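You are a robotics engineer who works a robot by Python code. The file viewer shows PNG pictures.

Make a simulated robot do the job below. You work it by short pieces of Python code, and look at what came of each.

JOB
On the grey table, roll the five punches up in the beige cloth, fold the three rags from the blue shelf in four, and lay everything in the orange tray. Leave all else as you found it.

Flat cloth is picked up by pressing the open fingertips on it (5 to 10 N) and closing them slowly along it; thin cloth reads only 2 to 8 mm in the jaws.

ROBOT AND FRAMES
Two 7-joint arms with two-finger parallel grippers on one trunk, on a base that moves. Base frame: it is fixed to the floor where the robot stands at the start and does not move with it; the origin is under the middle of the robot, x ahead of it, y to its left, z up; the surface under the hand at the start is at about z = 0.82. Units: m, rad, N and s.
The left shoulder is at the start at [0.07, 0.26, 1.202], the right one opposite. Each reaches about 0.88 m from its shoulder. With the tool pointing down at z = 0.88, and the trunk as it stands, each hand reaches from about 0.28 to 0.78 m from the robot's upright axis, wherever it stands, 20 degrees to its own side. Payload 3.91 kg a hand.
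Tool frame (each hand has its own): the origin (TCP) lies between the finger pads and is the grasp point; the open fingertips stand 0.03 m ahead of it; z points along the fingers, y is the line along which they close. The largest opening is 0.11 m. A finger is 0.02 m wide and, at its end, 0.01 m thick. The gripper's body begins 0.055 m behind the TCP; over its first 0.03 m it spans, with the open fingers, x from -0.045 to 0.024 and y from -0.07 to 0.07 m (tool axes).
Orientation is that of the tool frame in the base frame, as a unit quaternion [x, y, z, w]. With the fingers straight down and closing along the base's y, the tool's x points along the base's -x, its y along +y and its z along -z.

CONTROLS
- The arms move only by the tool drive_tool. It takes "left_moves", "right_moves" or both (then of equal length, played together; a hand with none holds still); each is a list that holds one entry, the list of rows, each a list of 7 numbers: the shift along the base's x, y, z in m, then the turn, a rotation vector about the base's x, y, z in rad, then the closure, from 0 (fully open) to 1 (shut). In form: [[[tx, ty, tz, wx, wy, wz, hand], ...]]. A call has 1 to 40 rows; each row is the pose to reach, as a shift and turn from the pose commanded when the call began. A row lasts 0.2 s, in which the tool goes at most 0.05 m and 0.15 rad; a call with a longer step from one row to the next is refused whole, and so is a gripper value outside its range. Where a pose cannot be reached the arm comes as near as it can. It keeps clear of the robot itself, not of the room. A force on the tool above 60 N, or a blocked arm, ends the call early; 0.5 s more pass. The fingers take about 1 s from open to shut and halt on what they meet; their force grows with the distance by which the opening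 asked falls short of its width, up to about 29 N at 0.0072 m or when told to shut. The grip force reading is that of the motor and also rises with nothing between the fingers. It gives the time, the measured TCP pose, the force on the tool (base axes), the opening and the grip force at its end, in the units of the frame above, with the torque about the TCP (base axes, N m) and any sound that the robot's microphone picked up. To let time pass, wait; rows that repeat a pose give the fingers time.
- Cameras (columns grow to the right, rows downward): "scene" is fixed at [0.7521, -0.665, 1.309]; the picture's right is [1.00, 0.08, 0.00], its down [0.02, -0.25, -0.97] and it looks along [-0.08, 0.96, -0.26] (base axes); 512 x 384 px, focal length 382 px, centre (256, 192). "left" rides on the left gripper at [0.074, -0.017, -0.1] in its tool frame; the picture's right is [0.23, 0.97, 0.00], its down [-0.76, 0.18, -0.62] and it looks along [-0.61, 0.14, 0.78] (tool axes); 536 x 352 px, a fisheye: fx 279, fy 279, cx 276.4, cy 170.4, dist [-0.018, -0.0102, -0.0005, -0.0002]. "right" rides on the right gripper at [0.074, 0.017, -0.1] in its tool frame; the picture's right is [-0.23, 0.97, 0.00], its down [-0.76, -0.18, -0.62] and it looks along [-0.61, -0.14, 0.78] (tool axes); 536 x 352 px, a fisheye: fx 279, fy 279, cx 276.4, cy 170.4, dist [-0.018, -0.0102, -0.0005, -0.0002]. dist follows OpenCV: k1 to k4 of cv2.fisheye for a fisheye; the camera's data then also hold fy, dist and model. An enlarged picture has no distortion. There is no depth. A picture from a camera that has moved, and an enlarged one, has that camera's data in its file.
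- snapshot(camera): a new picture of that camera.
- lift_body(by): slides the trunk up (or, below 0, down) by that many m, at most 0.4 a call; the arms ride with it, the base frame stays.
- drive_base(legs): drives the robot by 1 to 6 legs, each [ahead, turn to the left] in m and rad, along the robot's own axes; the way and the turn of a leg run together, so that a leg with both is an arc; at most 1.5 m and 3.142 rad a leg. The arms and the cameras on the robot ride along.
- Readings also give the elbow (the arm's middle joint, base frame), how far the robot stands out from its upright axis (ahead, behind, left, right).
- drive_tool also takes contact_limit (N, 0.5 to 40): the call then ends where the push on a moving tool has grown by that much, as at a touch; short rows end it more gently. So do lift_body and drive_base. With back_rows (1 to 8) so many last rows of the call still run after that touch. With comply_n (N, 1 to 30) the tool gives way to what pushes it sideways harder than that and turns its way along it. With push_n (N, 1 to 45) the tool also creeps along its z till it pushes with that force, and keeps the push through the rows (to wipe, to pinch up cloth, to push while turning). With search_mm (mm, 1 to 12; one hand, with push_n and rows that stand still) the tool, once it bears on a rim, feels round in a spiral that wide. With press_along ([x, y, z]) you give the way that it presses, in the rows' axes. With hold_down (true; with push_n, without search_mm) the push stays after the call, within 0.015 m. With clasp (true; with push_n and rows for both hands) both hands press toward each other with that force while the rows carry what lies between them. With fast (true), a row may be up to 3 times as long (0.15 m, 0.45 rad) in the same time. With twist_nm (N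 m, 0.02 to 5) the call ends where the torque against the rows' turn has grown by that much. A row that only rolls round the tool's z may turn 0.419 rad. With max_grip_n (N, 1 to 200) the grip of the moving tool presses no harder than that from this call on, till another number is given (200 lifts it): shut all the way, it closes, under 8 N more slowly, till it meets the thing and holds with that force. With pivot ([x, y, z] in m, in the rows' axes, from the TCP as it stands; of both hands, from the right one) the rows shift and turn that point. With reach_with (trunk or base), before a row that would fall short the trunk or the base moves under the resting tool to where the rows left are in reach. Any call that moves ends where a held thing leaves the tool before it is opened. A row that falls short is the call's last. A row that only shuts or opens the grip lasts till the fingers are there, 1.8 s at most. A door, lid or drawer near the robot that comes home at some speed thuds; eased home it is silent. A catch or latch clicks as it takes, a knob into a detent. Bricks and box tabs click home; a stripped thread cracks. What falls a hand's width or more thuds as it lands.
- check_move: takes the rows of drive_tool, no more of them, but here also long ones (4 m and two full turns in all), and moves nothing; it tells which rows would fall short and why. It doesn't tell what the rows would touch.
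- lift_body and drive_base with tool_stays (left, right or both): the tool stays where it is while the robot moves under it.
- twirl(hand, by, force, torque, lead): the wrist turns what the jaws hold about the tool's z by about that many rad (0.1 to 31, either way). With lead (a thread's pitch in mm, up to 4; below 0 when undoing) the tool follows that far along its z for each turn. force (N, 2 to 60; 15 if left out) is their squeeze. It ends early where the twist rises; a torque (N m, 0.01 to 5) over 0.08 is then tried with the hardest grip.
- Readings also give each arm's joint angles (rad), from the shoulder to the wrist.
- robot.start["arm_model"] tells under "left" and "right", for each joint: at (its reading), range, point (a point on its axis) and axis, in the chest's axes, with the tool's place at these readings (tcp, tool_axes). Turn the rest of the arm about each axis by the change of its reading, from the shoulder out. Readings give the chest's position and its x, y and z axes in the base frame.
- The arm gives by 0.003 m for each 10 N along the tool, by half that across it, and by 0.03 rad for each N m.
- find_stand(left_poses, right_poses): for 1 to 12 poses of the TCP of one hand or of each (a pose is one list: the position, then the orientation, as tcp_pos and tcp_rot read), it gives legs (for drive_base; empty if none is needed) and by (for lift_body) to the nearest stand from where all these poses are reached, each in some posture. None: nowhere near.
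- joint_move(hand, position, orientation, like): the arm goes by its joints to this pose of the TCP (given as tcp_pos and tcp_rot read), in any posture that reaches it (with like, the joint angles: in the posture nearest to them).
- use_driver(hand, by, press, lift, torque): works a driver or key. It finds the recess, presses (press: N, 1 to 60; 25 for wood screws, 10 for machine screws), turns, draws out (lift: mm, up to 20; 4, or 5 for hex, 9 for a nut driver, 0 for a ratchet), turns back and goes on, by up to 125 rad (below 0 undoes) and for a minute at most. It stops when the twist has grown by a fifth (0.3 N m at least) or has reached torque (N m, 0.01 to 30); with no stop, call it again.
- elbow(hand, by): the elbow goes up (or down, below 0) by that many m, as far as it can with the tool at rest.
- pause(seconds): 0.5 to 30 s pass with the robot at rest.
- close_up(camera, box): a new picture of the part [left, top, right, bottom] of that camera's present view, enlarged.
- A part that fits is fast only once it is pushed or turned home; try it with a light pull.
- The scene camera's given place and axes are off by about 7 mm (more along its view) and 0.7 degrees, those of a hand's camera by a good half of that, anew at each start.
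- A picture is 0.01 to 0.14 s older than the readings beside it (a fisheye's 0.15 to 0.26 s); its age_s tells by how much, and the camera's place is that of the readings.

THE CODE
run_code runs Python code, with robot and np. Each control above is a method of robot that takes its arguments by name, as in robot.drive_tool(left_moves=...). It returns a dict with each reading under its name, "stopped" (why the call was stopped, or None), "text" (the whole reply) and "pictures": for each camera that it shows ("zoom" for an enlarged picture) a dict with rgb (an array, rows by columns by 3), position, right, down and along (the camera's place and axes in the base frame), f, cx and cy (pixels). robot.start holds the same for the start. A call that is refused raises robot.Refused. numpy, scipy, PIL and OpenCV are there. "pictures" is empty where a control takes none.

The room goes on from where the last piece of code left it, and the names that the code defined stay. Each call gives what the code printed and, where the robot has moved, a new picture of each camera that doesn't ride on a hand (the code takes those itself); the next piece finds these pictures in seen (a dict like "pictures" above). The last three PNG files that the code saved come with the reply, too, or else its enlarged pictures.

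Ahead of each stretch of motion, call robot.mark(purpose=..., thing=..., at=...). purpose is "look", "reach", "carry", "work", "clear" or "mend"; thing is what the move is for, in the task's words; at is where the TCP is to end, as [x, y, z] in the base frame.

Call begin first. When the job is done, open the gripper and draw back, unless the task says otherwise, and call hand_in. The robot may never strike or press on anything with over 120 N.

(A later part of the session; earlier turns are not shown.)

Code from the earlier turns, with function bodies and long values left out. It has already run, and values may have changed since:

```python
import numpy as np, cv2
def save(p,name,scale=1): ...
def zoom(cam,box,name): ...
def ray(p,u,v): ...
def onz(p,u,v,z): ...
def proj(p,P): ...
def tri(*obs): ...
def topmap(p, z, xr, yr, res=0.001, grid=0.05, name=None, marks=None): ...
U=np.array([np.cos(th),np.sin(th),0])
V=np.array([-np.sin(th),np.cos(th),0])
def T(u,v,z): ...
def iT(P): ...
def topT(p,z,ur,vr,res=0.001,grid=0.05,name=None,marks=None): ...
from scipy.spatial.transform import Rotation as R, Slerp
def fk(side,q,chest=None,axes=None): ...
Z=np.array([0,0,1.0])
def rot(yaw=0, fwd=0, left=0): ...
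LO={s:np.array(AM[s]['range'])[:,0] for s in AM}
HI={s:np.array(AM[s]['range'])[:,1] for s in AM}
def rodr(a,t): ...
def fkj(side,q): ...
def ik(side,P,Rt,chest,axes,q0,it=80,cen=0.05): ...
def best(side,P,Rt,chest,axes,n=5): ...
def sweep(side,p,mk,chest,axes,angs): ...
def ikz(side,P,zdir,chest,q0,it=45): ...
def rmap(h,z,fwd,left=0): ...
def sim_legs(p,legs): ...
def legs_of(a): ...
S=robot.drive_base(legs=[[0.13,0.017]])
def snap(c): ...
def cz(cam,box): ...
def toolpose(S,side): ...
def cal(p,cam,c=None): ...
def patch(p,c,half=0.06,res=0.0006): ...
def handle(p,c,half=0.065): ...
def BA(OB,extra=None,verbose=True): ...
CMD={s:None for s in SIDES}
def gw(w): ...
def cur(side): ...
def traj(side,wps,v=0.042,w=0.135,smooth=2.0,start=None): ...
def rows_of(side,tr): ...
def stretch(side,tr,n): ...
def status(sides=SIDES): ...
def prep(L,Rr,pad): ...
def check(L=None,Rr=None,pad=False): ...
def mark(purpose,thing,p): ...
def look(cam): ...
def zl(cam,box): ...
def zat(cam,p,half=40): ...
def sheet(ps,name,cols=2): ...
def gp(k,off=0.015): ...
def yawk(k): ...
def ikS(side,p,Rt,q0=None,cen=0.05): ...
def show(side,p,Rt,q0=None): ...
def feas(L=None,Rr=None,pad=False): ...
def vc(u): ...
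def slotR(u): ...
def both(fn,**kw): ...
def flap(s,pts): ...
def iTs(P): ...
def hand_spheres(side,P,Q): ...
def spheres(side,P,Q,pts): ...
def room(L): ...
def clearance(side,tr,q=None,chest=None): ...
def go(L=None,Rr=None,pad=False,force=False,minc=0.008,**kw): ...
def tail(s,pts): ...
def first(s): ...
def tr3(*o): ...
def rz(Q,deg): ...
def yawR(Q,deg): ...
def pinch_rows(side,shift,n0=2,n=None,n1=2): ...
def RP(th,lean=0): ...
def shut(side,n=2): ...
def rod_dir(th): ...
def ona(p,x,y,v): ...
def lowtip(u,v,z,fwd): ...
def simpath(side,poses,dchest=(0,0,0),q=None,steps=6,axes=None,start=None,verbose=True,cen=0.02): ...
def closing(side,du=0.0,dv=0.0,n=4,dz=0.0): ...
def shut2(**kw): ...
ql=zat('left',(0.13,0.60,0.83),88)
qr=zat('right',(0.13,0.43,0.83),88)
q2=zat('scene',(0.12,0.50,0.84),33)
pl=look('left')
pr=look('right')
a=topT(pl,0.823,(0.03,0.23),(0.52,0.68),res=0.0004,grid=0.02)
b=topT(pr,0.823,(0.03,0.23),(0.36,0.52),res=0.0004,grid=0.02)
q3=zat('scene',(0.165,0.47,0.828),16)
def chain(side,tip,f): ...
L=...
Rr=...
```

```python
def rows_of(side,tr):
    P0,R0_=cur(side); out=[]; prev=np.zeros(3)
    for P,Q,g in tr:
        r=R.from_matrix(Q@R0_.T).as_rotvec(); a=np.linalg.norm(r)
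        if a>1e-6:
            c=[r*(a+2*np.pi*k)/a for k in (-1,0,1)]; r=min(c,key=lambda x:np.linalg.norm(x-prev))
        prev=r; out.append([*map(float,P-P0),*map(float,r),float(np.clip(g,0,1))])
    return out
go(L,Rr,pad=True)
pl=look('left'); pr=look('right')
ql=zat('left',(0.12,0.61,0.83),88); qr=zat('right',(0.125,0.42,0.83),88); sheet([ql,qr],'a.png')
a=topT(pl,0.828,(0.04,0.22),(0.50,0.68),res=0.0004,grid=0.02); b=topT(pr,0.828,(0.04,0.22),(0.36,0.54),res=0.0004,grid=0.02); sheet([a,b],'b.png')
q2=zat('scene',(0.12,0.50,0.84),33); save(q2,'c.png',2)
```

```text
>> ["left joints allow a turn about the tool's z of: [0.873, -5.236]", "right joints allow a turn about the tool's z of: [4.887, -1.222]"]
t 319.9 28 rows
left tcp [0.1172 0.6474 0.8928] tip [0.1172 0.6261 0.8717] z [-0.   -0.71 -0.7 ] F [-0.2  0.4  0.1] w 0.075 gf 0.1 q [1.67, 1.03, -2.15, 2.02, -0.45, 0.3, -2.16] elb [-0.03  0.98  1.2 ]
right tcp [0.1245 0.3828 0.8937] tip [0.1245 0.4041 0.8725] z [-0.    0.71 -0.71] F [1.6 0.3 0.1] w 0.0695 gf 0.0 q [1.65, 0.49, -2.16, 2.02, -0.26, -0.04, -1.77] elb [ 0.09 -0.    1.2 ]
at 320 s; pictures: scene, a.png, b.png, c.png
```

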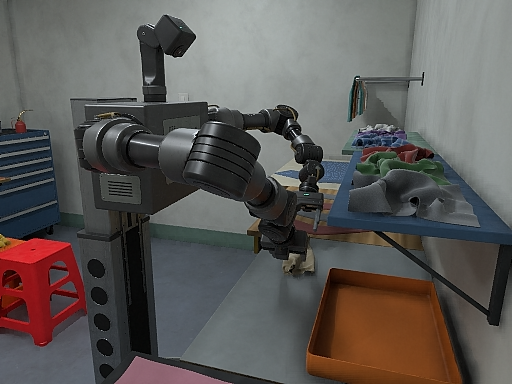

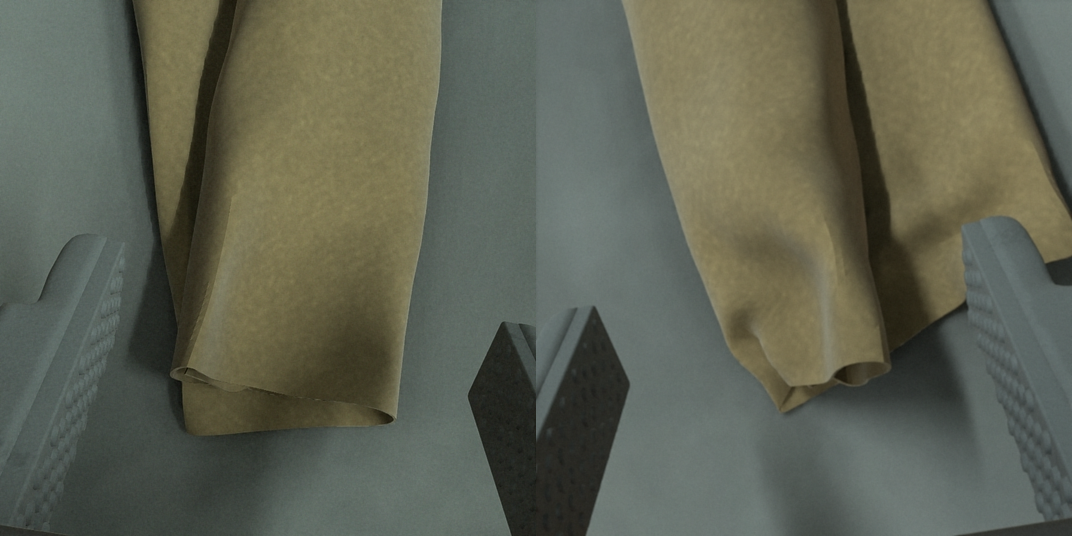

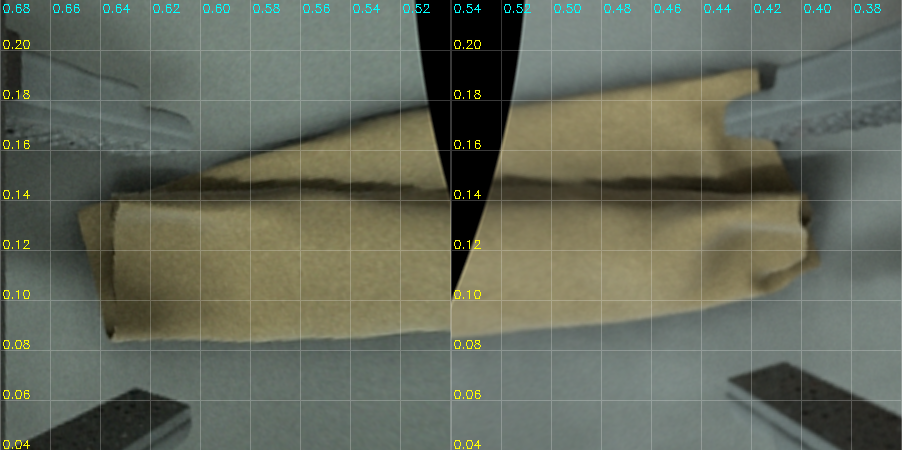

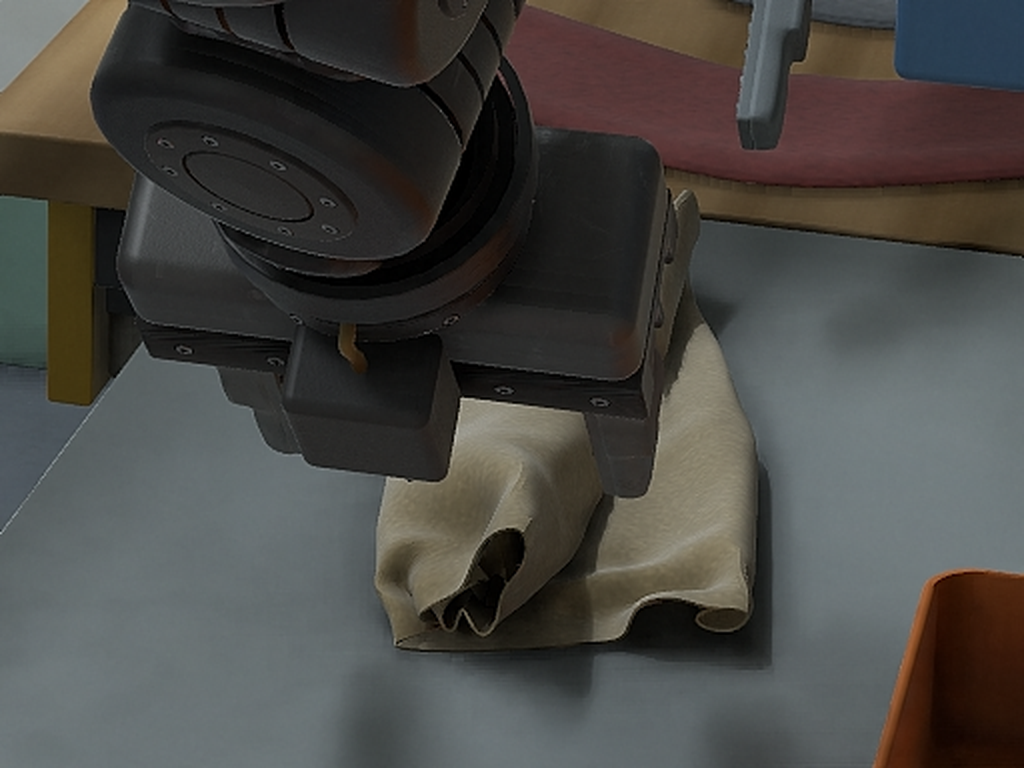

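```python
L=traj('left',[dict(tip=(0.115,0.621,0.85),g=gw(0.066)),dict(tip=(0.115,0.618,0.8292),v=0.012)],smooth=1)
Rr=traj('right',[dict(tip=(0.124,0.413,0.85),g=gw(0.052)),dict(tip=(0.124,0.416,0.8305),v=0.012)],smooth=1)
go(L,Rr,pad=True)
ql=zat('left',(0.115,0.615,0.83),70); qr=zat('right',(0.125,0.42,0.83),70)
shut2()
ql2=zat('left',(0.115,0.615,0.83),70); qr2=zat('right',(0.125,0.42,0.83),70); sheet([ql,qr,ql2,qr2],'a.png')
```

```text
>> ["left joints allow a turn about the tool's z of: [0.873, -5.236]", "right joints allow a turn about the tool's z of: [5.061, -1.222]"]
t 321.0 4 rows
left tcp [0.1155 0.6389 0.8503] tip [0.1155 0.6175 0.8292] z [-0.   -0.71 -0.7 ] F [-0.1  0.5  0.2] w 0.0659 gf 0.1 q [1.53, 0.99, -2.12, 1.97, -0.41, 0.26, -2.22] elb [-0.02  0.98  1.17]
right tcp [0.1243 0.3947 0.8513] tip [0.1242 0.4159 0.8301] z [-0.    0.71 -0.71] F [1.5 0.4 0.1] w 0.0525 gf 0.0 q [1.55, 0.45, -2.18, 1.94, -0.22, -0.06, -1.83] elb [0.1  0.01 1.17]
  >> ["left joints allow a turn about the tool's z of: [0.873, -5.236]", "right joints allow a turn about the tool's z of: [5.061, -1.222]"]
t 322.8 1 rows
left tcp [0.1157 0.6388 0.8508] tip [0.1156 0.6174 0.8297] z [-0.   -0.71 -0.7 ] F [-0.4 -0.3  0.8] w 0.0057 gf 18.9 q [1.53, 0.99, -2.12, 1.96, -0.41, 0.26, -2.22] elb [-0.02  0.98  1.17]
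right tcp [0.1244 0.3949 0.8514] tip [0.1244 0.4162 0.8302] z [-0.    0.71 -0.71] F [1.3 1.2 0.9] w 0.0038 gf 28.8 q [1.55, 0.45, -2.17, 1.94, -0.22, -0.06, -1.83] elb [0.1  0.01 1.17]
at 323 s; pictures: scene, a.png
```

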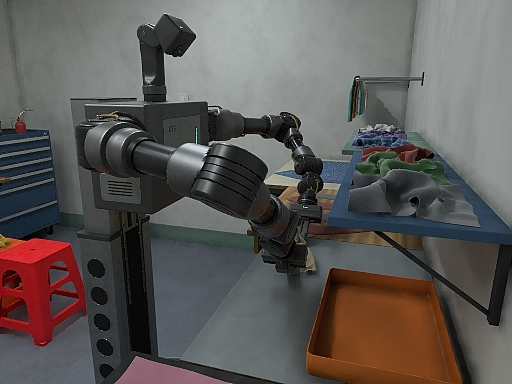

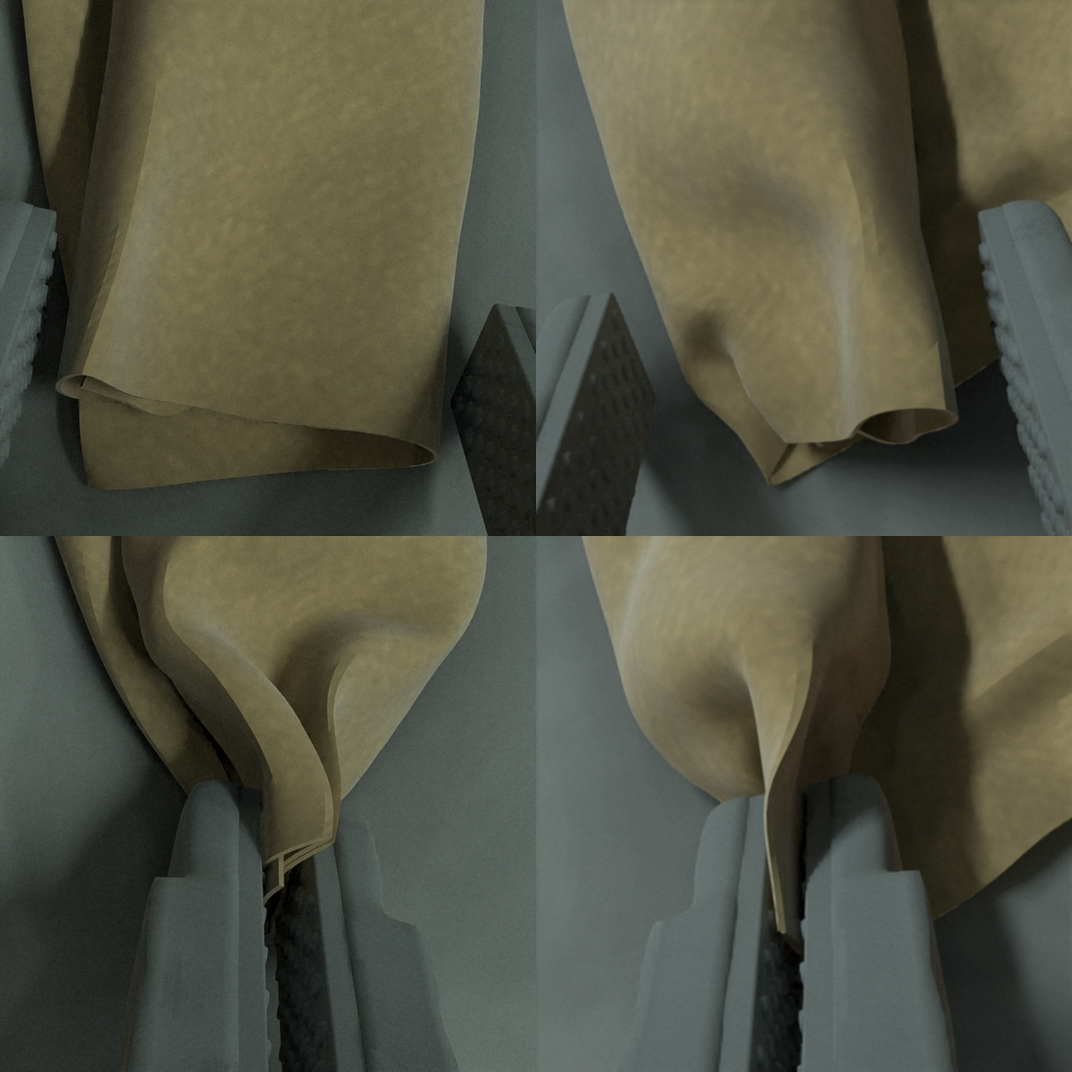

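```python
mark('work','roll',(0.118,0.516,0.925))
L=traj('left',[dict(tip=(0.118,0.616,0.87),v=0.012),dict(tip=(0.118,0.615,0.90),v=0.015)],smooth=1)
Rr=traj('right',[dict(tip=(0.12,0.418,0.87),v=0.012),dict(tip=(0.118,0.419,0.90),v=0.015)],smooth=1)
go(L,Rr,pad=True,max_grip_n=28)
pl0=look('left'); pr0=look('right'); s0=zat('scene',(0.12,0.50,0.87),36)
def twist(psi,vl,vr,z=0.90,tilt=45,u=0.118,w=0.12):
    L=traj('left',[dict(tip=(u,vl,z),R=rot(-270+psi,0,-tilt),w=w)],smooth=1)
    Rr=traj('right',[dict(tip=(u,vr,z),R=rot(270-psi,0,tilt),w=w)],smooth=1)
    go(L,Rr,pad=True)
if min(S['left_grip_force'],S['right_grip_force'])>15:
    twist(60,0.614,0.420)
pl=look('left'); pr=look('right'); s1=zat('scene',(0.12,0.50,0.87),36)
sheet([pl0,pr0,pl,pr],'a.png'); sheet([s0,s1],'c.png')
```

```text
>> ["left joints allow a turn about the tool's z of: [0.873, -5.061]", "right joints allow a turn about the tool's z of: [4.712, -1.396]"]
t 324.6 7 rows
left tcp [0.1174 0.6364 0.9201] tip [0.1173 0.615  0.899 ] z [-0.   -0.71 -0.7 ] F [-0.4 -1.2 -2. ] w 0.0057 gf 18.5 q [1.67, 1.04, -2.06, 2.07, -0.53, 0.3, -2.1] elb [-0.04  0.99  1.2 ]
right tcp [0.1177 0.3975 0.9206] tip [0.1176 0.4187 0.8994] z [-0.    0.71 -0.71] F [ 1.5  2.1 -2.4] w 0.0038 gf 28.8 q [1.7, 0.47, -2.13, 2.06, -0.29, -0.06, -1.69] elb [0.1  0.01 1.22]
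  >> ["left joints allow a turn about the tool's z of: [1.92, -4.014]", "right joints allow a turn about the tool's z of: [3.665, -2.443]"]
t 327.2 10 rows
left tcp [0.1193 0.6353 0.9206] tip [0.1192 0.6141 0.8994] z [-0.   -0.71 -0.71] F [-0.3 -1.5 -2.2] w 0.0053 gf 18.4 q [1.65, 1.04, -2.0, 2.07, -0.57, 0.3, -1.05] elb [-0.04  0.99  1.2 ]
right tcp [0.1184 0.3997 0.9209] tip [0.1185 0.4209 0.8997] z [ 0.    0.71 -0.71] F [ 1.5  2.5 -2.4] w 0.0038 gf 29.6 q [1.66, 0.49, -2.05, 2.06, -0.35, -0.07, -0.65] elb [ 0.1  -0.    1.21]
at 327 s; pictures: scene, a.png, c.png
```

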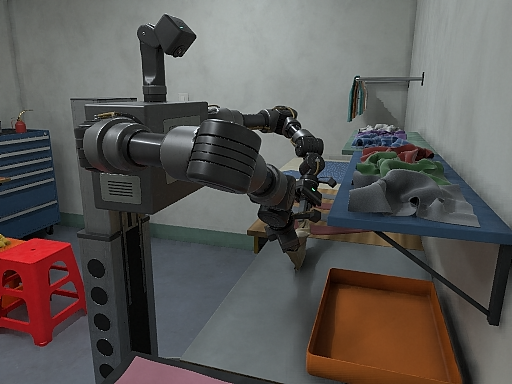

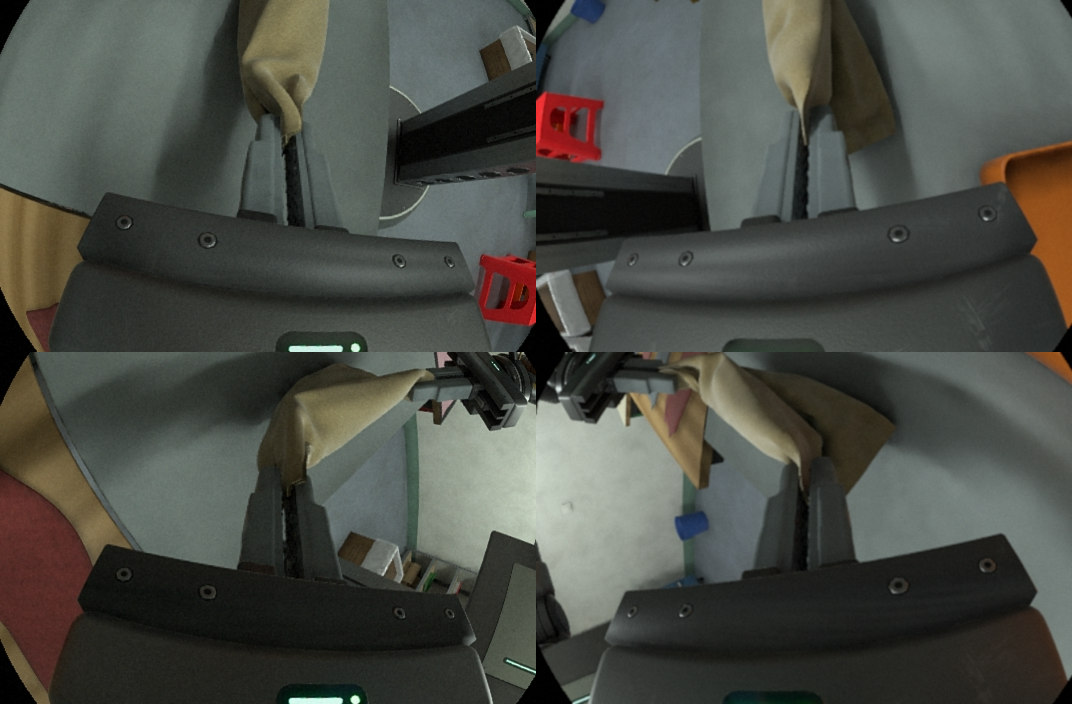

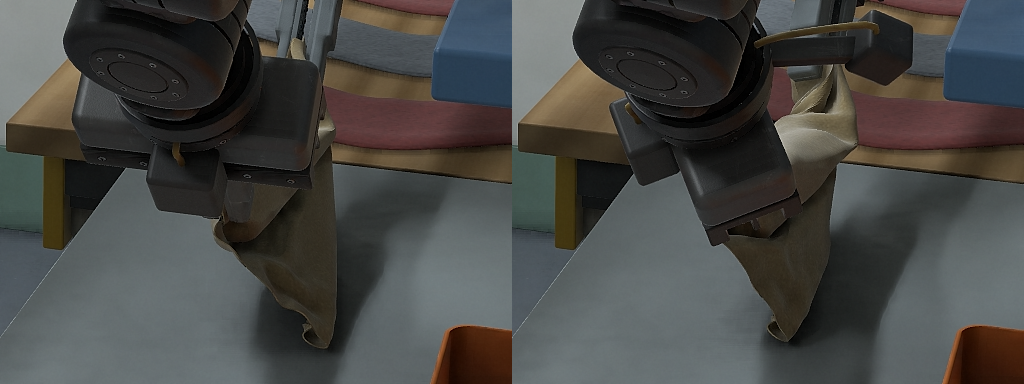

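```python
twist(125,0.612,0.422)
pl0=look('left'); pr0=look('right'); s0=zat('scene',(0.12,0.50,0.87),36)
Fv=abs(np.array(S['left_ft_force'])@V)
if Fv<5: twist(180,0.610,0.424)
pl=look('left'); pr=look('right'); s1=zat('scene',(0.12,0.50,0.87),36)
sheet([pl0,pr0,pl,pr],'a.png'); sheet([s0,s1],'c.png')
```

```text
>> ["left joints allow a turn about the tool's z of: [3.142, -2.967]", "right joints allow a turn about the tool's z of: [2.618, -3.491]"]
t 330.1 11 rows
left tcp [0.1184 0.6319 0.9211] tip [0.1183 0.6106 0.8999] z [-0.   -0.71 -0.71] F [-0.  -3.8 -1.9] w 0.005 gf 17.6 q [1.59, 1.05, -1.92, 2.07, -0.61, 0.28, 0.08] elb [-0.04  0.99  1.19]
right tcp [0.1176 0.4021 0.9207] tip [0.1177 0.4234 0.8996] z [ 0.    0.71 -0.7 ] F [ 1.8  4.4 -2.3] w 0.0038 gf 29.3 q [1.59, 0.51, -1.95, 2.06, -0.44, -0.08, 0.47] elb [ 0.09 -0.01  1.19]
  >> ["left joints allow a turn about the tool's z of: [4.014, -1.92]", "right joints allow a turn about the tool's z of: [1.571, -4.538]"]
t 332.8 9 rows
left tcp [0.1193 0.6299 0.9209] tip [0.1191 0.6086 0.8998] z [-0.01 -0.71 -0.7 ] F [-0.1 -4.3 -1.8] w 0.0046 gf 29.2 q [1.58, 1.05, -1.89, 2.07, -0.62, 0.28, 1.05] elb [-0.04  0.99  1.18]
right tcp [0.1176 0.4042 0.9204] tip [0.1176 0.4256 0.8993] z [ 0.    0.71 -0.7 ] F [ 1.4  4.7 -2.6] w 0.0038 gf 28.9 q [1.55, 0.52, -1.87, 2.06, -0.52, -0.08, 1.43] elb [ 0.09 -0.01  1.17]
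at 334 s; pictures: scene, a.png, c.png
```

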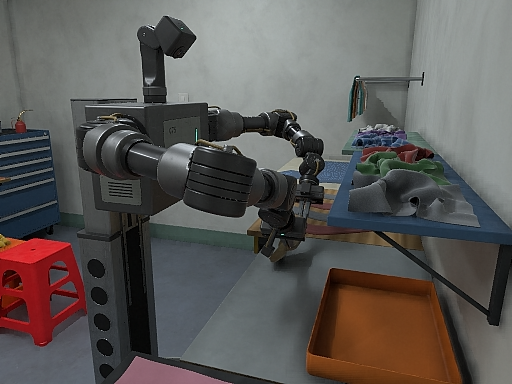

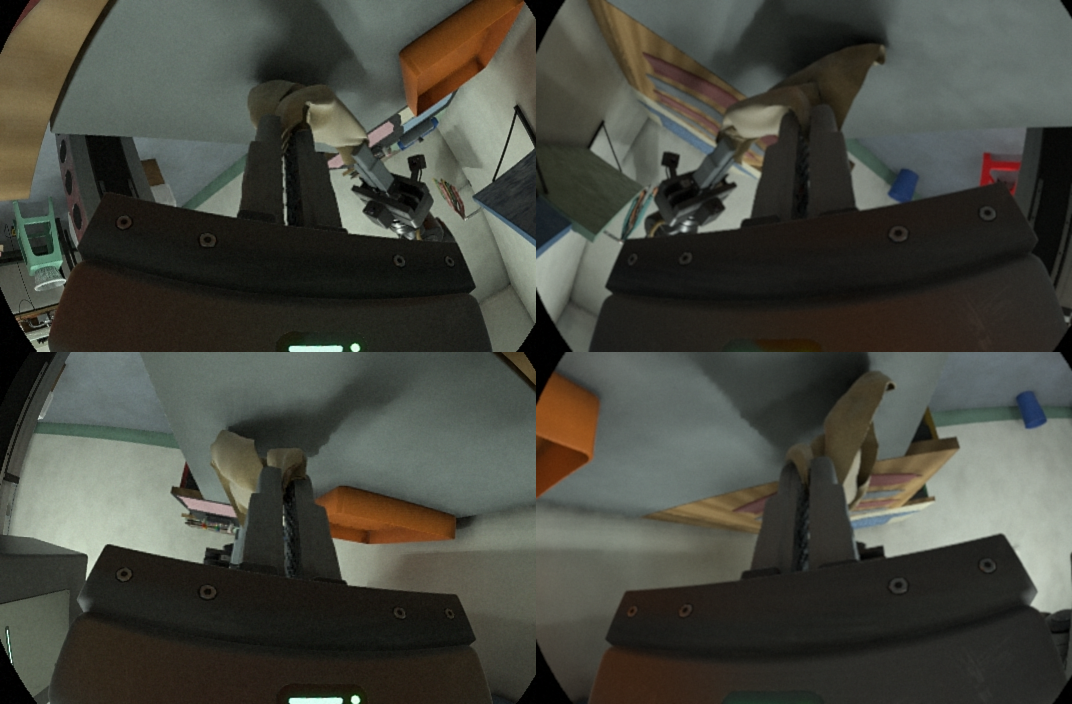

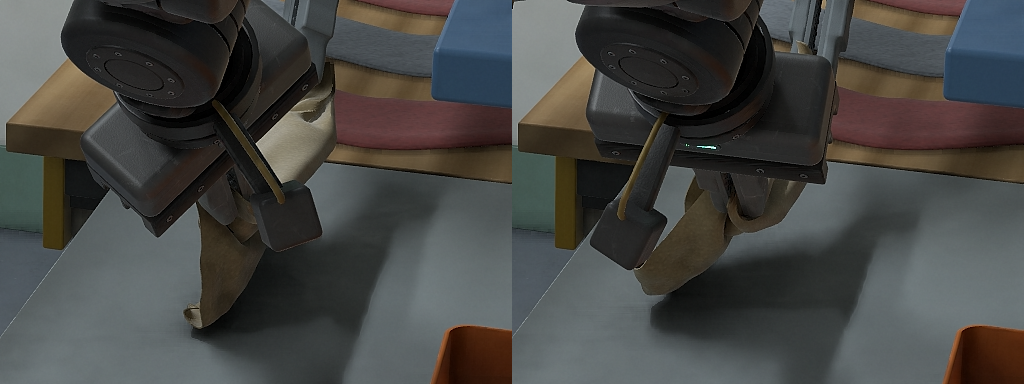

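```python
ql=zl('left',[170,30,350,210]); qr=zl('right',[220,0,400,180]); sheet([ql,qr],'a.png')
q2=zat('scene',(0.10,0.46,0.875),22); save(q2,'c.png',2)
```

```text
at 334 s; pictures: a.png, c.png
```

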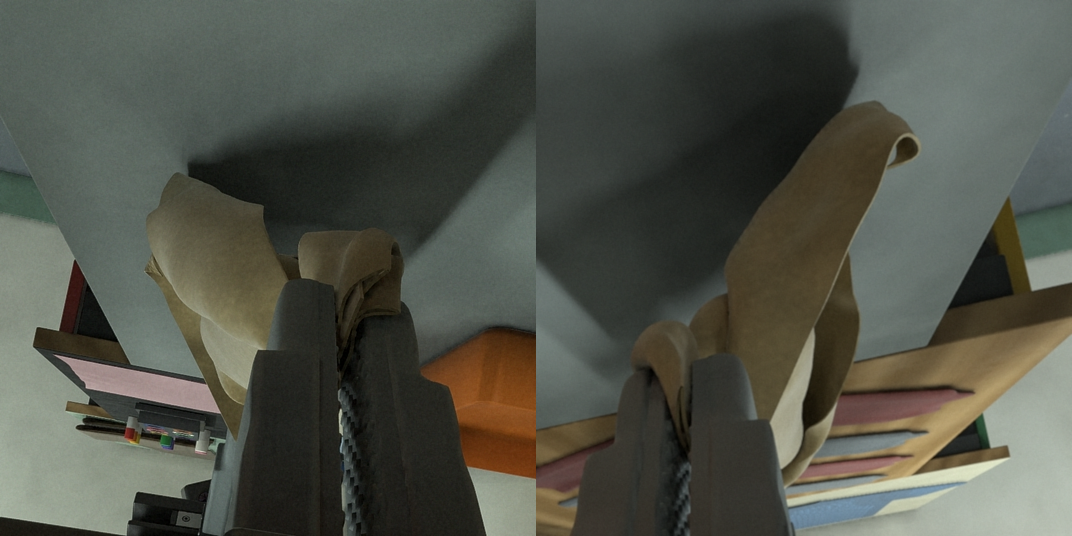

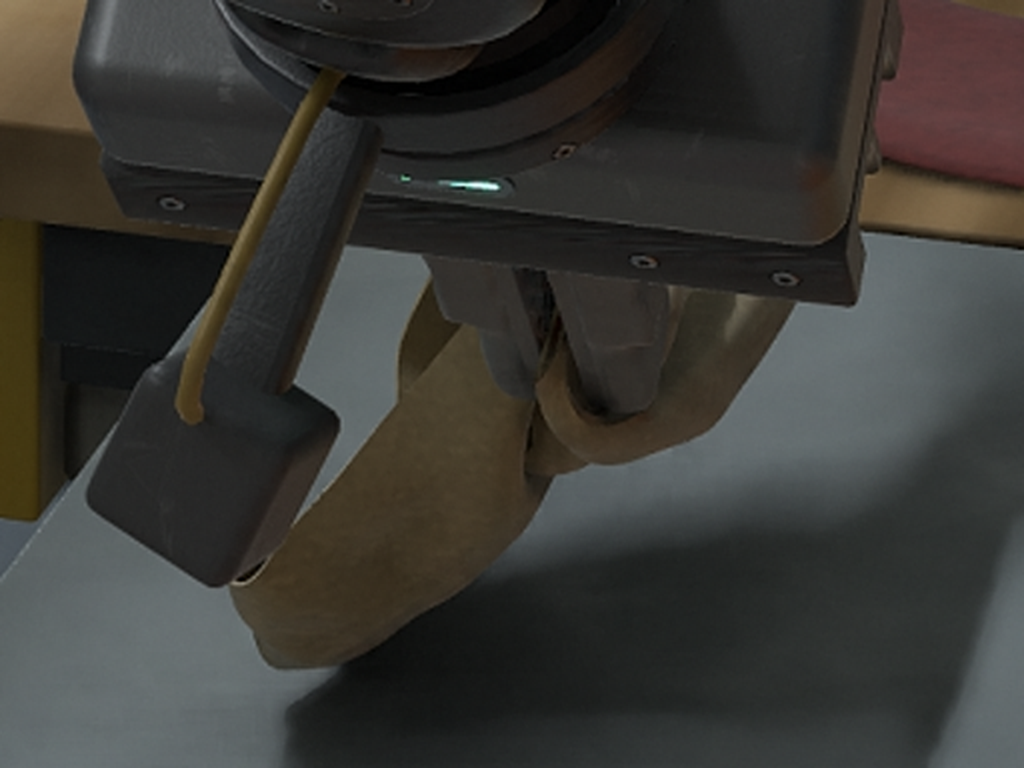

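```python
def simpath2(side,poses,theta=0,base=None,zc=None,q=None,steps=6,verbose=True,ride=True,cen=0.02):
    q=np.array(S[side+'_joint angles']) if q is None else np.array(q)
    ch0=np.array(S['chest position']); ax0=np.array(S['chest axes']); Rz=R.from_rotvec(Z*np.radians(theta)).as_matrix()
    ch=ch0.copy()
    if base is not None: ch=T(base[0],base[1],ch0[2])
    if zc is not None: ch[2]=zc
    ax=(Rz@ax0.T).T
    P0,Q0,pts=fk(side,q,ch,ax)
    out=[]
    for tip,Q in poses:
        P=T(*tip)-0.03*Q[:,2]; sl=Slerp([0,1],R.from_matrix([Q0,Q])); me=0; mr=0; mc=(9,)
        for k in range(1,steps+1):
            Pk=P0+(P-P0)*k/steps; Qk=sl(k/steps).as_matrix()
            q,ep,er,pts=ik(side,Pk,Qk,ch,ax,q,it=25,cen=cen); me=max(me,ep); mr=max(mr,er); c=room(spheres(side,Pk,Qk,pts)); mc=min(mc,c,key=lambda x:x[0])
        out.append((round(float(me),4),round(float(mr),3),round(float(np.minimum(q-LO[side],HI[side]-q).min()),2),round(mc[0],3),mc[1],mc[2]))
        if verbose: print('  ',side,np.round(tip,3),np.round(q,2),out[-1],'elb',np.round(iT(pts[3]),2))
        P0,Q0=P,Q
    return out,q
for th in (-19,-25):
  print('theta',th)
  simpath2('left',[((0.20,0.32,0.95),rot(-80,15,-20)),((0.31,0.30,0.92),rot(-80,40,-15)),((0.285,0.30,0.845),rot(-80,32,-15))],th)
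  simpath2('right',[((0.19,0.135,0.95),rot(80,15,20)),((0.31,0.115,0.92),rot(80,40,15)),((0.285,0.115,0.845),rot(80,32,15))],th)
```

```text
theta -19
   left [0.2  0.32 0.95] [ 1.81  0.4  -1.78  2.07 -1.17 -0.25  2.21] (0.0, 0.0, 0.3, -0.004, 'elbow', 'green shelf') elb [0.2  0.63 1.27]
   left [0.31 0.3  0.92] [ 1.75  0.2  -1.96  1.8  -1.22 -0.65  2.2 ] (0.0, 0.0, 0.24, 0.026, 'body', 'blue shelf') elb [0.2  0.56 1.24]
   left [0.285 0.3   0.845] [ 1.55  0.25 -1.87  1.74 -1.17 -0.68  2.02] (0.0, 0.0, 0.3, -0.007, 'elbow', 'blue shelf') elb [0.2  0.58 1.17]
   right [0.19  0.135 0.95 ] [ 1.73  0.5  -1.74  1.73 -1.02  0.12  1.16] (0.0, 0.0, 0.44, 0.037, 'body', 'blue shelf') elb [-0.07 -0.11  1.24]
   right [0.31  0.115 0.92 ] [ 1.5   0.46 -1.63  1.55 -0.79 -0.35  0.88] (0.0, 0.0, 0.68, 0.029, 'body', 'blue shelf') elb [-0.05 -0.1   1.16]
   right [0.285 0.115 0.845] [ 1.35  0.44 -1.54  1.47 -0.87 -0.32  0.77] (0.0, 0.0, 0.6, 0.025, 'body', 'tray front') elb [-0.06 -0.1   1.11]
theta -25
   left [0.2  0.32 0.95] [ 1.83  0.52 -1.81  2.19 -1.19 -0.28  2.3 ] (0.0, 0.0, 0.27, -0.02, 'elbow', 'green shelf') elb [0.22 0.62 1.27]
   left [0.31 0.3  0.92] [ 1.79  0.3  -2.03  1.92 -1.26 -0.66  2.33] (0.0, 0.0, 0.21, 0.026, 'body', 'blue shelf') elb [0.22 0.54 1.26]
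   left [0.285 0.3   0.845] [ 1.58  0.36 -1.93  1.86 -1.19 -0.7   2.15] (0.0, 0.0, 0.27, -0.014, 'elbow', 'blue shelf') elb [0.23 0.56 1.18]
   right [0.19  0.135 0.95 ] [ 1.73  0.35 -1.75  1.59 -1.01  0.18  1.1 ] (0.0, 0.0, 0.46, 0.037, 'body', 'blue shelf') elb [-0.08 -0.1   1.24]
   right [0.31  0.115 0.92 ] [ 1.51  0.3  -1.64  1.42 -0.77 -0.29  0.83] (0.0, 0.0, 0.7, 0.029, 'body', 'blue shelf') elb [-0.07 -0.08  1.16]
   right [0.285 0.115 0.845] [ 1.36  0.28 -1.55  1.32 -0.86 -0.27  0.7 ] (0.0, 0.0, 0.61, 0.025, 'body', 'tray front') elb [-0.07 -0.07  1.11]
at 334 s; pictures: none, as the robot has not moved
```

```python
for base,zc in (((-0.38,0.22),1.19),((-0.35,0.22),1.19),((-0.38,0.22),1.10)):
  print(base,zc)
  simpath2('left',[((0.15,0.30,0.95),rot(-70,15,-20)),((0.30,0.30,0.935),rot(-60,45,-15)),((0.45,0.30,0.89),rot(-60,62,-12)),((0.44,0.30,0.845),rot(-60,58,-12))],0,base,zc)
  simpath2('right',[((0.15,0.115,0.95),rot(70,15,20)),((0.30,0.115,0.935),rot(60,45,15)),((0.45,0.115,0.89),rot(60,62,12)),((0.44,0.115,0.845),rot(60,58,12))],0,base,zc)
ps=look('scene'); save(ps,'c.png',2)
for x,y in ((42,345),(83,315),(0,325),(58,225),(48,232),(95,372)): print((x,y),np.round(iT(onz(ps,x,y,0.0)),2))
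```

```text
(-0.38, 0.22) 1.19
   left [0.15 0.3  0.95] [ 1.74  0.48 -1.71  1.99 -1.1  -0.14  1.9 ] (0.0, 0.0, 0.36, 0.075, 'body', 'blue shelf') elb [0.04 0.63 1.24]
   left [0.3   0.3   0.935] [ 1.56  0.38 -1.69  1.71 -0.97 -0.72  1.77] (0.0, 0.0, 0.5, 0.037, 'body', 'blue shelf') elb [0.05 0.59 1.18]
   left [0.45 0.3  0.89] [ 1.31  0.22 -1.67  1.08 -0.25 -0.73  1.  ] (0.0, 0.0, 0.62, 0.002, 'camera', 'tray left') elb [0.05 0.53 1.09]
   left [0.44  0.3   0.845] [ 1.18  0.21 -1.5   1.03 -0.23 -0.71  0.81] (0.0, 0.0, 0.61, -0.007, 'camera', 'tray left') elb [0.04 0.53 1.05]
   right [0.15  0.115 0.95 ] [ 1.75  0.55 -1.73  2.02 -1.08 -0.12  1.86] (0.0, 0.0, 0.38, 0.075, 'body', 'blue shelf') elb [ 0.02 -0.21  1.25]
   right [0.3   0.115 0.935] [ 1.55  0.45 -1.68  1.74 -0.95 -0.71  1.72] (0.0, 0.0, 0.52, 0.037, 'body', 'blue shelf') elb [ 0.04 -0.18  1.18]
   right [0.45  0.115 0.89 ] [ 1.3   0.28 -1.65  1.12 -0.24 -0.72  0.97] (0.0, 0.0, 0.68, 0.005, 'camera', 'tray right') elb [ 0.05 -0.11  1.09]
   right [0.44  0.115 0.845] [ 1.17  0.27 -1.48  1.07 -0.23 -0.69  0.79] (0.0, 0.0, 0.67, -0.002, 'camera', 'tray right') elb [ 0.03 -0.11  1.05]
(-0.35, 0.22) 1.19
   left [0.15 0.3  0.95] [ 1.76  0.49 -1.72  2.11 -1.11 -0.17  2.01] (0.0, 0.0, 0.36, 0.075, 'body', 'blue shelf') elb [0.06 0.63 1.25]
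   left [0.3   0.3   0.935] [ 1.59  0.38 -1.73  1.83 -1.03 -0.76  1.91] (0.0, 0.0, 0.44, 0.037, 'body', 'blue shelf') elb [0.08 0.59 1.19]
   left [0.45 0.3  0.89] [ 1.33  0.27 -1.71  1.25 -0.27 -0.83  1.07] (0.0, 0.0, 0.68, 0.002, 'camera', 'tray left') elb [0.08 0.55 1.1 ]
   left [0.44  0.3   0.845] [ 1.17  0.27 -1.53  1.2  -0.24 -0.81  0.86] (0.0, 0.0, 0.67, -0.007, 'camera', 'tray left') elb [0.06 0.55 1.05]
   right [0.15  0.115 0.95 ] [ 1.77  0.56 -1.74  2.14 -1.09 -0.16  1.96] (0.0, 0.0, 0.38, 0.075, 'body', 'blue shelf') elb [ 0.05 -0.21  1.25]
   right [0.3   0.115 0.935] [ 1.58  0.45 -1.72  1.86 -1.01 -0.76  1.86] (0.0, 0.0, 0.46, 0.037, 'body', 'blue shelf') elb [ 0.07 -0.18  1.19]
   right [0.45  0.115 0.89 ] [ 1.31  0.34 -1.68  1.29 -0.25 -0.82  1.02] (0.0, 0.0, 0.74, 0.005, 'camera', 'tray right') elb [ 0.07 -0.14  1.09]
   right [0.44  0.115 0.845] [ 1.16  0.33 -1.51  1.24 -0.23 -0.79  0.83] (0.0, 0.0, 0.73, -0.002, 'camera', 'tray right') elb [ 0.06 -0.13  1.05]
(-0.38, 0.22) 1.1
   left [0.15 0.3  0.95] [ 1.95  0.48 -1.69  1.99 -1.13  0.07  1.97] (0.0, 0.0, 0.33, 0.041, 'camera', 'table') elb [0.02 0.63 1.23]
   left [0.3   0.3   0.935] [ 1.81  0.36 -1.76  1.75 -1.06 -0.53  1.95] (0.0, 0.0, 0.41, 0.037, 'body', 'blue shelf') elb [0.05 0.58 1.18]
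   left [0.45 0.3  0.89] [ 1.5   0.25 -1.67  1.2  -0.51 -0.74  1.21] (0.0, 0.0, 0.65, 0.002, 'camera', 'tray left') elb [0.06 0.54 1.07]
   left [0.44  0.3   0.845] [ 1.35  0.26 -1.49  1.18 -0.5  -0.77  1.02] (0.0, 0.0, 0.66, -0.007, 'camera', 'tray left') elb [0.05 0.55 1.02]
   right [0.15  0.115 0.95 ] [ 1.96  0.54 -1.71  2.01 -1.12  0.09  1.93] (0.0, 0.0, 0.35, 0.04, 'camera', 'table') elb [ 0.01 -0.21  1.23]
   right [0.3   0.115 0.935] [ 1.81  0.43 -1.75  1.78 -1.05 -0.53  1.91] (0.0, 0.0, 0.42, 0.037, 'body', 'blue shelf') elb [ 0.04 -0.17  1.18]
   right [0.45  0.115 0.89 ] [ 1.49  0.31 -1.65  1.24 -0.49 -0.73  1.17] (0.0, 0.0, 0.71, 0.005, 'camera', 'tray right') elb [ 0.06 -0.13  1.07]
   right [0.44  0.115 0.845] [ 1.34  0.31 -1.47  1.21 -0.49 -0.75  1.  ] (0.0, 0.0, 0.72, -0.002, 'camera', 'tray right') elb [ 0.05 -0.13  1.02]
(42, 345) [-1.26  0.79  0.  ]
(83, 315) [-1.25  1.09  0.  ]
(0, 325) [-1.63  0.86  0.  ]
(58, 225) [-2.6   2.31  0.  ]
(48, 232) [-2.54  2.12  0.  ]
(95, 372) [-0.86  0.71  0.  ]
at 334 s; pictures: c.png
```

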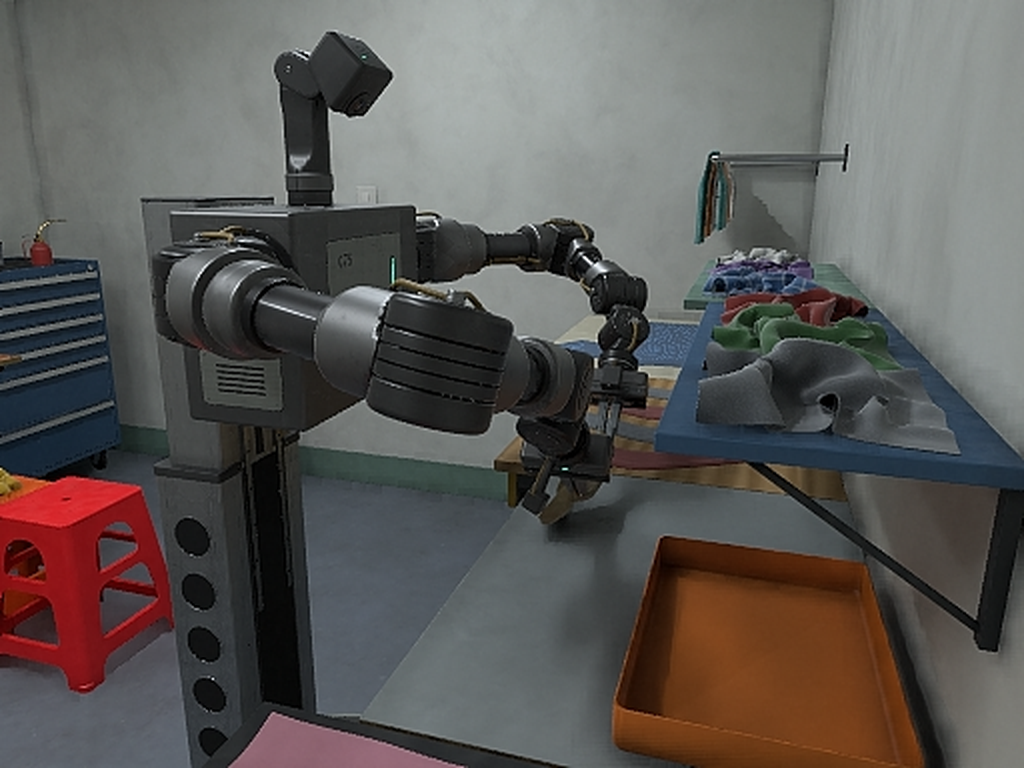

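```python
def RT(side,psi,tilt,lean):
    Q=rot(-270+psi,0,-tilt) if side=='left' else rot(270-psi,0,tilt)
    return R.from_rotvec(-V*np.radians(lean)).as_matrix()@Q
for psi,tilt,lean in ((180,15,28),(200,15,28),(200,25,28),(215,15,28),(200,15,33)):
    print(psi,tilt,lean)
    for side,v in (('left',0.297),('right',0.113)):
        o,_=simpath2(side,[((0.15,v,0.96),RT(side,psi,30,10)),((0.26,v,0.95),RT(side,psi,tilt,38)),((0.315,v,0.915),RT(side,psi,tilt,42)),((0.31,v,0.875),RT(side,psi,tilt,38)),((0.278,v,0.842),RT(side,psi,tilt,lean))],0,(-0.37,0.22),None,verbose=False)
        print('  ',side,[(x[0],x[3],x[4],x[5]) for x in o])
x,y,h=S['robot x, y, heading']; hU=np.arctan2(U[1],U[0]); print(iT(np.array([x,y,0])),np.degrees(h-hU))
for legs in ([[-0.30,0.70],[0,-1.40],[0.25,0.70]],[[-0.12,0],[-0.16,0.8],[0,-1.55],[0.26,0.75]],[[-0.26,0.0],[0,-0.75],[0.28,0],[0,0.75]],[[-0.27,-0.0],[0.0,-1.2],[0.30,1.2]]):
    p=sim_legs((x,y,h),legs); print(legs,np.round(iT(np.array([p[0],p[1],0])),3),np.degrees(p[2]-hU))
```

```text
180 15 28
   left [(0.0, 0.061, 'body', 'blue shelf'), (0.0, 0.024, 'body', 'blue shelf'), (0.0, 0.023, 'body', 'blue shelf'), (0.0, 0.026, 'body', 'tray front'), (0.0, 0.024, 'body', 'tray front')]
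   right [(0.0, 0.061, 'body', 'blue shelf'), (0.0, 0.024, 'body', 'blue shelf'), (0.0, 0.023, 'body', 'blue shelf'), (0.0, 0.026, 'body', 'tray front'), (0.0, 0.024, 'body', 'tray front')]
200 15 28
   left [(0.0, 0.062, 'body', 'blue shelf'), (0.0, 0.023, 'body', 'blue shelf'), (0.0, 0.024, 'body', 'blue shelf'), (0.0, 0.028, 'j5', 'blue shelf'), (0.0, 0.025, 'j5', 'blue shelf')]
   right [(0.0, 0.062, 'body', 'blue shelf'), (0.0, 0.023, 'body', 'blue shelf'), (0.0, 0.024, 'body', 'blue shelf'), (0.0, 0.03, 'j5', 'blue shelf'), (0.0, 0.027, 'j5', 'blue shelf')]
200 25 28
   left [(0.0, 0.062, 'body', 'blue shelf'), (0.0, 0.025, 'body', 'blue shelf'), (0.0, 0.028, 'body', 'blue shelf'), (0.0, 0.027, 'body', 'tray front'), (0.0, 0.021, 'body', 'tray front')]
   right [(0.0, 0.062, 'body', 'blue shelf'), (0.0, 0.025, 'body', 'blue shelf'), (0.0, 0.028, 'body', 'blue shelf'), (0.0, 0.027, 'body', 'tray front'), (0.0, 0.021, 'body', 'tray front')]
215 15 28
   left [(0.0, 0.068, 'body', 'blue shelf'), (0.0, 0.027, 'body', 'blue shelf'), (0.0, 0.029, 'body', 'blue shelf'), (0.0, 0.028, 'j5', 'blue shelf'), (0.0, 0.025, 'j5', 'blue shelf')]
   right [(0.0, 0.068, 'body', 'blue shelf'), (0.0, 0.027, 'body', 'blue shelf'), (0.0, 0.029, 'body', 'blue shelf'), (0.0, 0.03, 'j5', 'blue shelf'), (0.0, 0.027, 'j5', 'blue shelf')]
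200 15 33
   left [(0.0, 0.062, 'body', 'blue shelf'), (0.0, 0.023, 'body', 'blue shelf'), (0.0, 0.024, 'body', 'blue shelf'), (0.0, 0.028, 'j5', 'blue shelf'), (0.0, 0.025, 'body', 'tray front')]
   right [(0.0, 0.062, 'body', 'blue shelf'), (0.0, 0.023, 'body', 'blue shelf'), (0.0, 0.024, 'body', 'blue shelf'), (0.0, 0.03, 'j5', 'blue shelf'), (0.0, 0.025, 'body', 'tray front')]
[-0.32241093  0.41309536  0.        ] -0.07481791823420411
[[-0.3, 0.7], [0, -1.4], [0.25, 0.7]] [-0.369  0.228  0.   ] -0.07481791823420253
[[-0.12, 0], [-0.16, 0.8], [0, -1.55], [0.26, 0.75]] [-0.35   0.259  0.   ] -0.07481791823420253
[[-0.26, 0.0], [0, -0.75], [0.28, 0], [0, 0.75]] [-0.378  0.222  0.   ] -0.07481791823420253
[[-0.27, -0.0], [0.0, -1.2], [0.3, 1.2]] [-0.36   0.254  0.   ] -0.07481791823420889
at 334 s; pictures: none, as the robot has not moved
```

```python
def drive_clear(legs,n=8):
    x,y,h=S['robot x, y, heading']; p=np.array([x,y,h]); sp=[]
    for side in ('left','right'):
        P,Q,pts=fk(side,np.array(S[side+'_joint angles']),np.array(S['chest position']),S['chest axes']); sp+=spheres(side,P,Q,pts)
    out=[]; cur_=p.copy()
    for d,t in legs:
        m=(9,)
        for k in range(1,n+1):
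            pk=sim_legs(cur_,[[d*k/n,t*k/n]]); Rz=R.from_rotvec(Z*(pk[2]-h)).as_matrix()
            m=min(m,room([(Rz@(c-np.array([x,y,0]))+np.array([pk[0],pk[1],0]),r,nm) for c,r,nm in sp]),key=lambda a:a[0])
        cur_=sim_legs(cur_,[[d,t]]); out.append((round(m[0],3),m[1],m[2],np.round(iT(np.array([cur_[0],cur_[1],0]))[:2],3),round(np.degrees(cur_[2]-hU),1)))
    return out
def drive(legs,**kw):
    global S
    S=robot.drive_base(legs=legs,**kw); CMD['left']=None; CMD['right']=None
    x,y,h=S['robot x, y, heading']; print('t',S['t'],'base',np.round(iT(np.array([x,y,0]))[:2],3),round(np.degrees(h-hU),1),S['stopped']); status()
legs=[[-0.30,0.70],[0,-1.40],[0.25,0.70]]
c=drive_clear(legs); print(c)
if min(a[0] for a in c)>0.03:
    mark('carry','roll',(0.07,0.33,0.92))
    drive(legs)
pl=look('left'); pr=look('right'); sheet([pl,pr],'a.png')
```

```text
[(0.096, 'camera', 'left table', array([-0.599,  0.313]), np.float64(40.0)), (0.108, 'camera', 'table', array([-0.599,  0.313]), np.float64(-40.2)), (0.093, 'camera', 'right table', array([-0.369,  0.228]), np.float64(-0.1))]
t 341.8 base [-0.365  0.223] -0.2 None
left tcp [0.0756 0.4397 0.9204] tip [0.0755 0.4184 0.8994] z [-0.01 -0.71 -0.7 ] F [-0.1 -3.2 -2.2] w 0.0042 gf 29.2 q [1.58, 1.05, -1.89, 2.07, -0.62, 0.29, 1.05] elb [-0.08  0.8   1.18]
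right tcp [0.0727 0.213  0.9206] tip [0.0729 0.2342 0.8994] z [ 0.01  0.71 -0.71] F [ 1.6  3.8 -2.6] w 0.0038 gf 28.9 q [1.55, 0.52, -1.86, 2.06, -0.52, -0.08, 1.43] elb [ 0.04 -0.2   1.17]
at 343 s; pictures: scene, a.png
```

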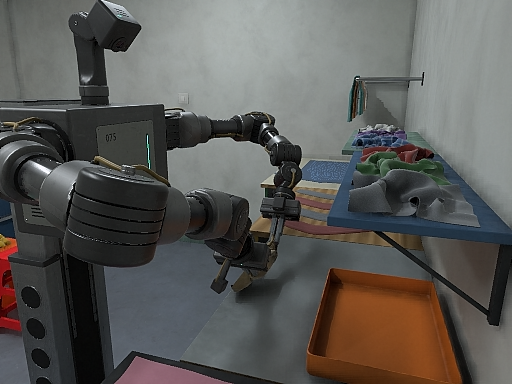

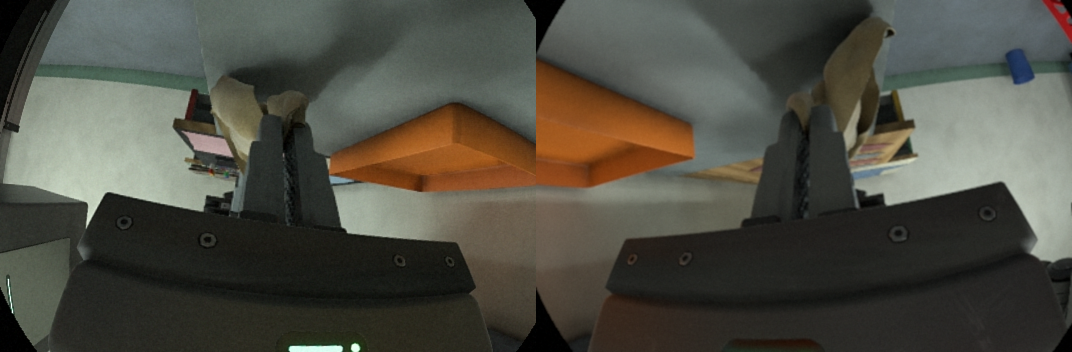

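```python
def outline(p,pts,col=(0,255,0),im=None,scale=1):
    im=np.ascontiguousarray(cv2.resize(p['rgb'],None,fx=scale,fy=scale,interpolation=cv2.INTER_CUBIC)) if im is None else im
    for a,b in zip(pts[:-1],pts[1:]):
        P=np.array([T(*(np.array(a)+(np.array(b)-np.array(a))*t)) for t in np.linspace(0,1,15)]); uv=(proj(p,P)+0.5)*scale-0.5
        ok=((P-p['position'])@p['along'])>0.02
        for i in range(14):
            if ok[i] and ok[i+1]: cv2.line(im,tuple(np.round(uv[i]).astype(int)),tuple(np.round(uv[i+1]).astype(int)),col,1)
    return im
rim=[(0.232,0.025,0.877),(0.495,0.025,0.877),(0.495,0.385,0.877),(0.232,0.385,0.877),(0.232,0.025,0.877)]
sheet([outline(pl,rim),outline(pr,rim)],'b.png')
mark('carry','roll',(0.30,0.205,0.945))
def wp(side,u,z,psi,tilt,lean,**k): return dict(tip=(u,0.297 if side=='left' else 0.114,z),R=RT(side,psi,tilt,lean),**k)
L,Rr=both(lambda s:[wp(s,0.15,0.955,192,35,12,v=0.03),wp(s,0.26,0.952,205,22,37,v=0.03),wp(s,0.318,0.925,210,20,43,v=0.03)])
go(L,Rr,pad=True)
pl=look('left'); pr=look('right'); sheet([outline(pl,rim),outline(pr,rim)],'a.png')
q2=zat('scene',(0.30,0.2,0.88),60); save(q2,'c.png',2)
```

```text
>> ["left joints allow a turn about the tool's z of: [4.712, -2.443]", "right joints allow a turn about the tool's z of: [1.745, -4.712]"]
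t 345.6 13 rows
left tcp [0.2978 0.3047 0.9454] tip [0.3168 0.2944 0.9247] z [ 0.63 -0.35 -0.69] F [ 0.  -3.1 -2. ] w 0.0042 gf 29.0 q [1.62, 0.44, -1.86, 1.69, -0.66, -0.5, 1.46] elb [0.06 0.62 1.2 ]
right tcp [0.2983 0.1034 0.9449] tip [0.3174 0.1139 0.9243] z [ 0.64  0.35 -0.69] F [ 0.6  4.  -1.7] w 0.0038 gf 29.0 q [1.66, 0.51, -1.93, 1.72, -0.57, -0.46, 1.42] elb [ 0.04 -0.2   1.21]
at 346 s; pictures: scene, b.png, a.png, c.png
```

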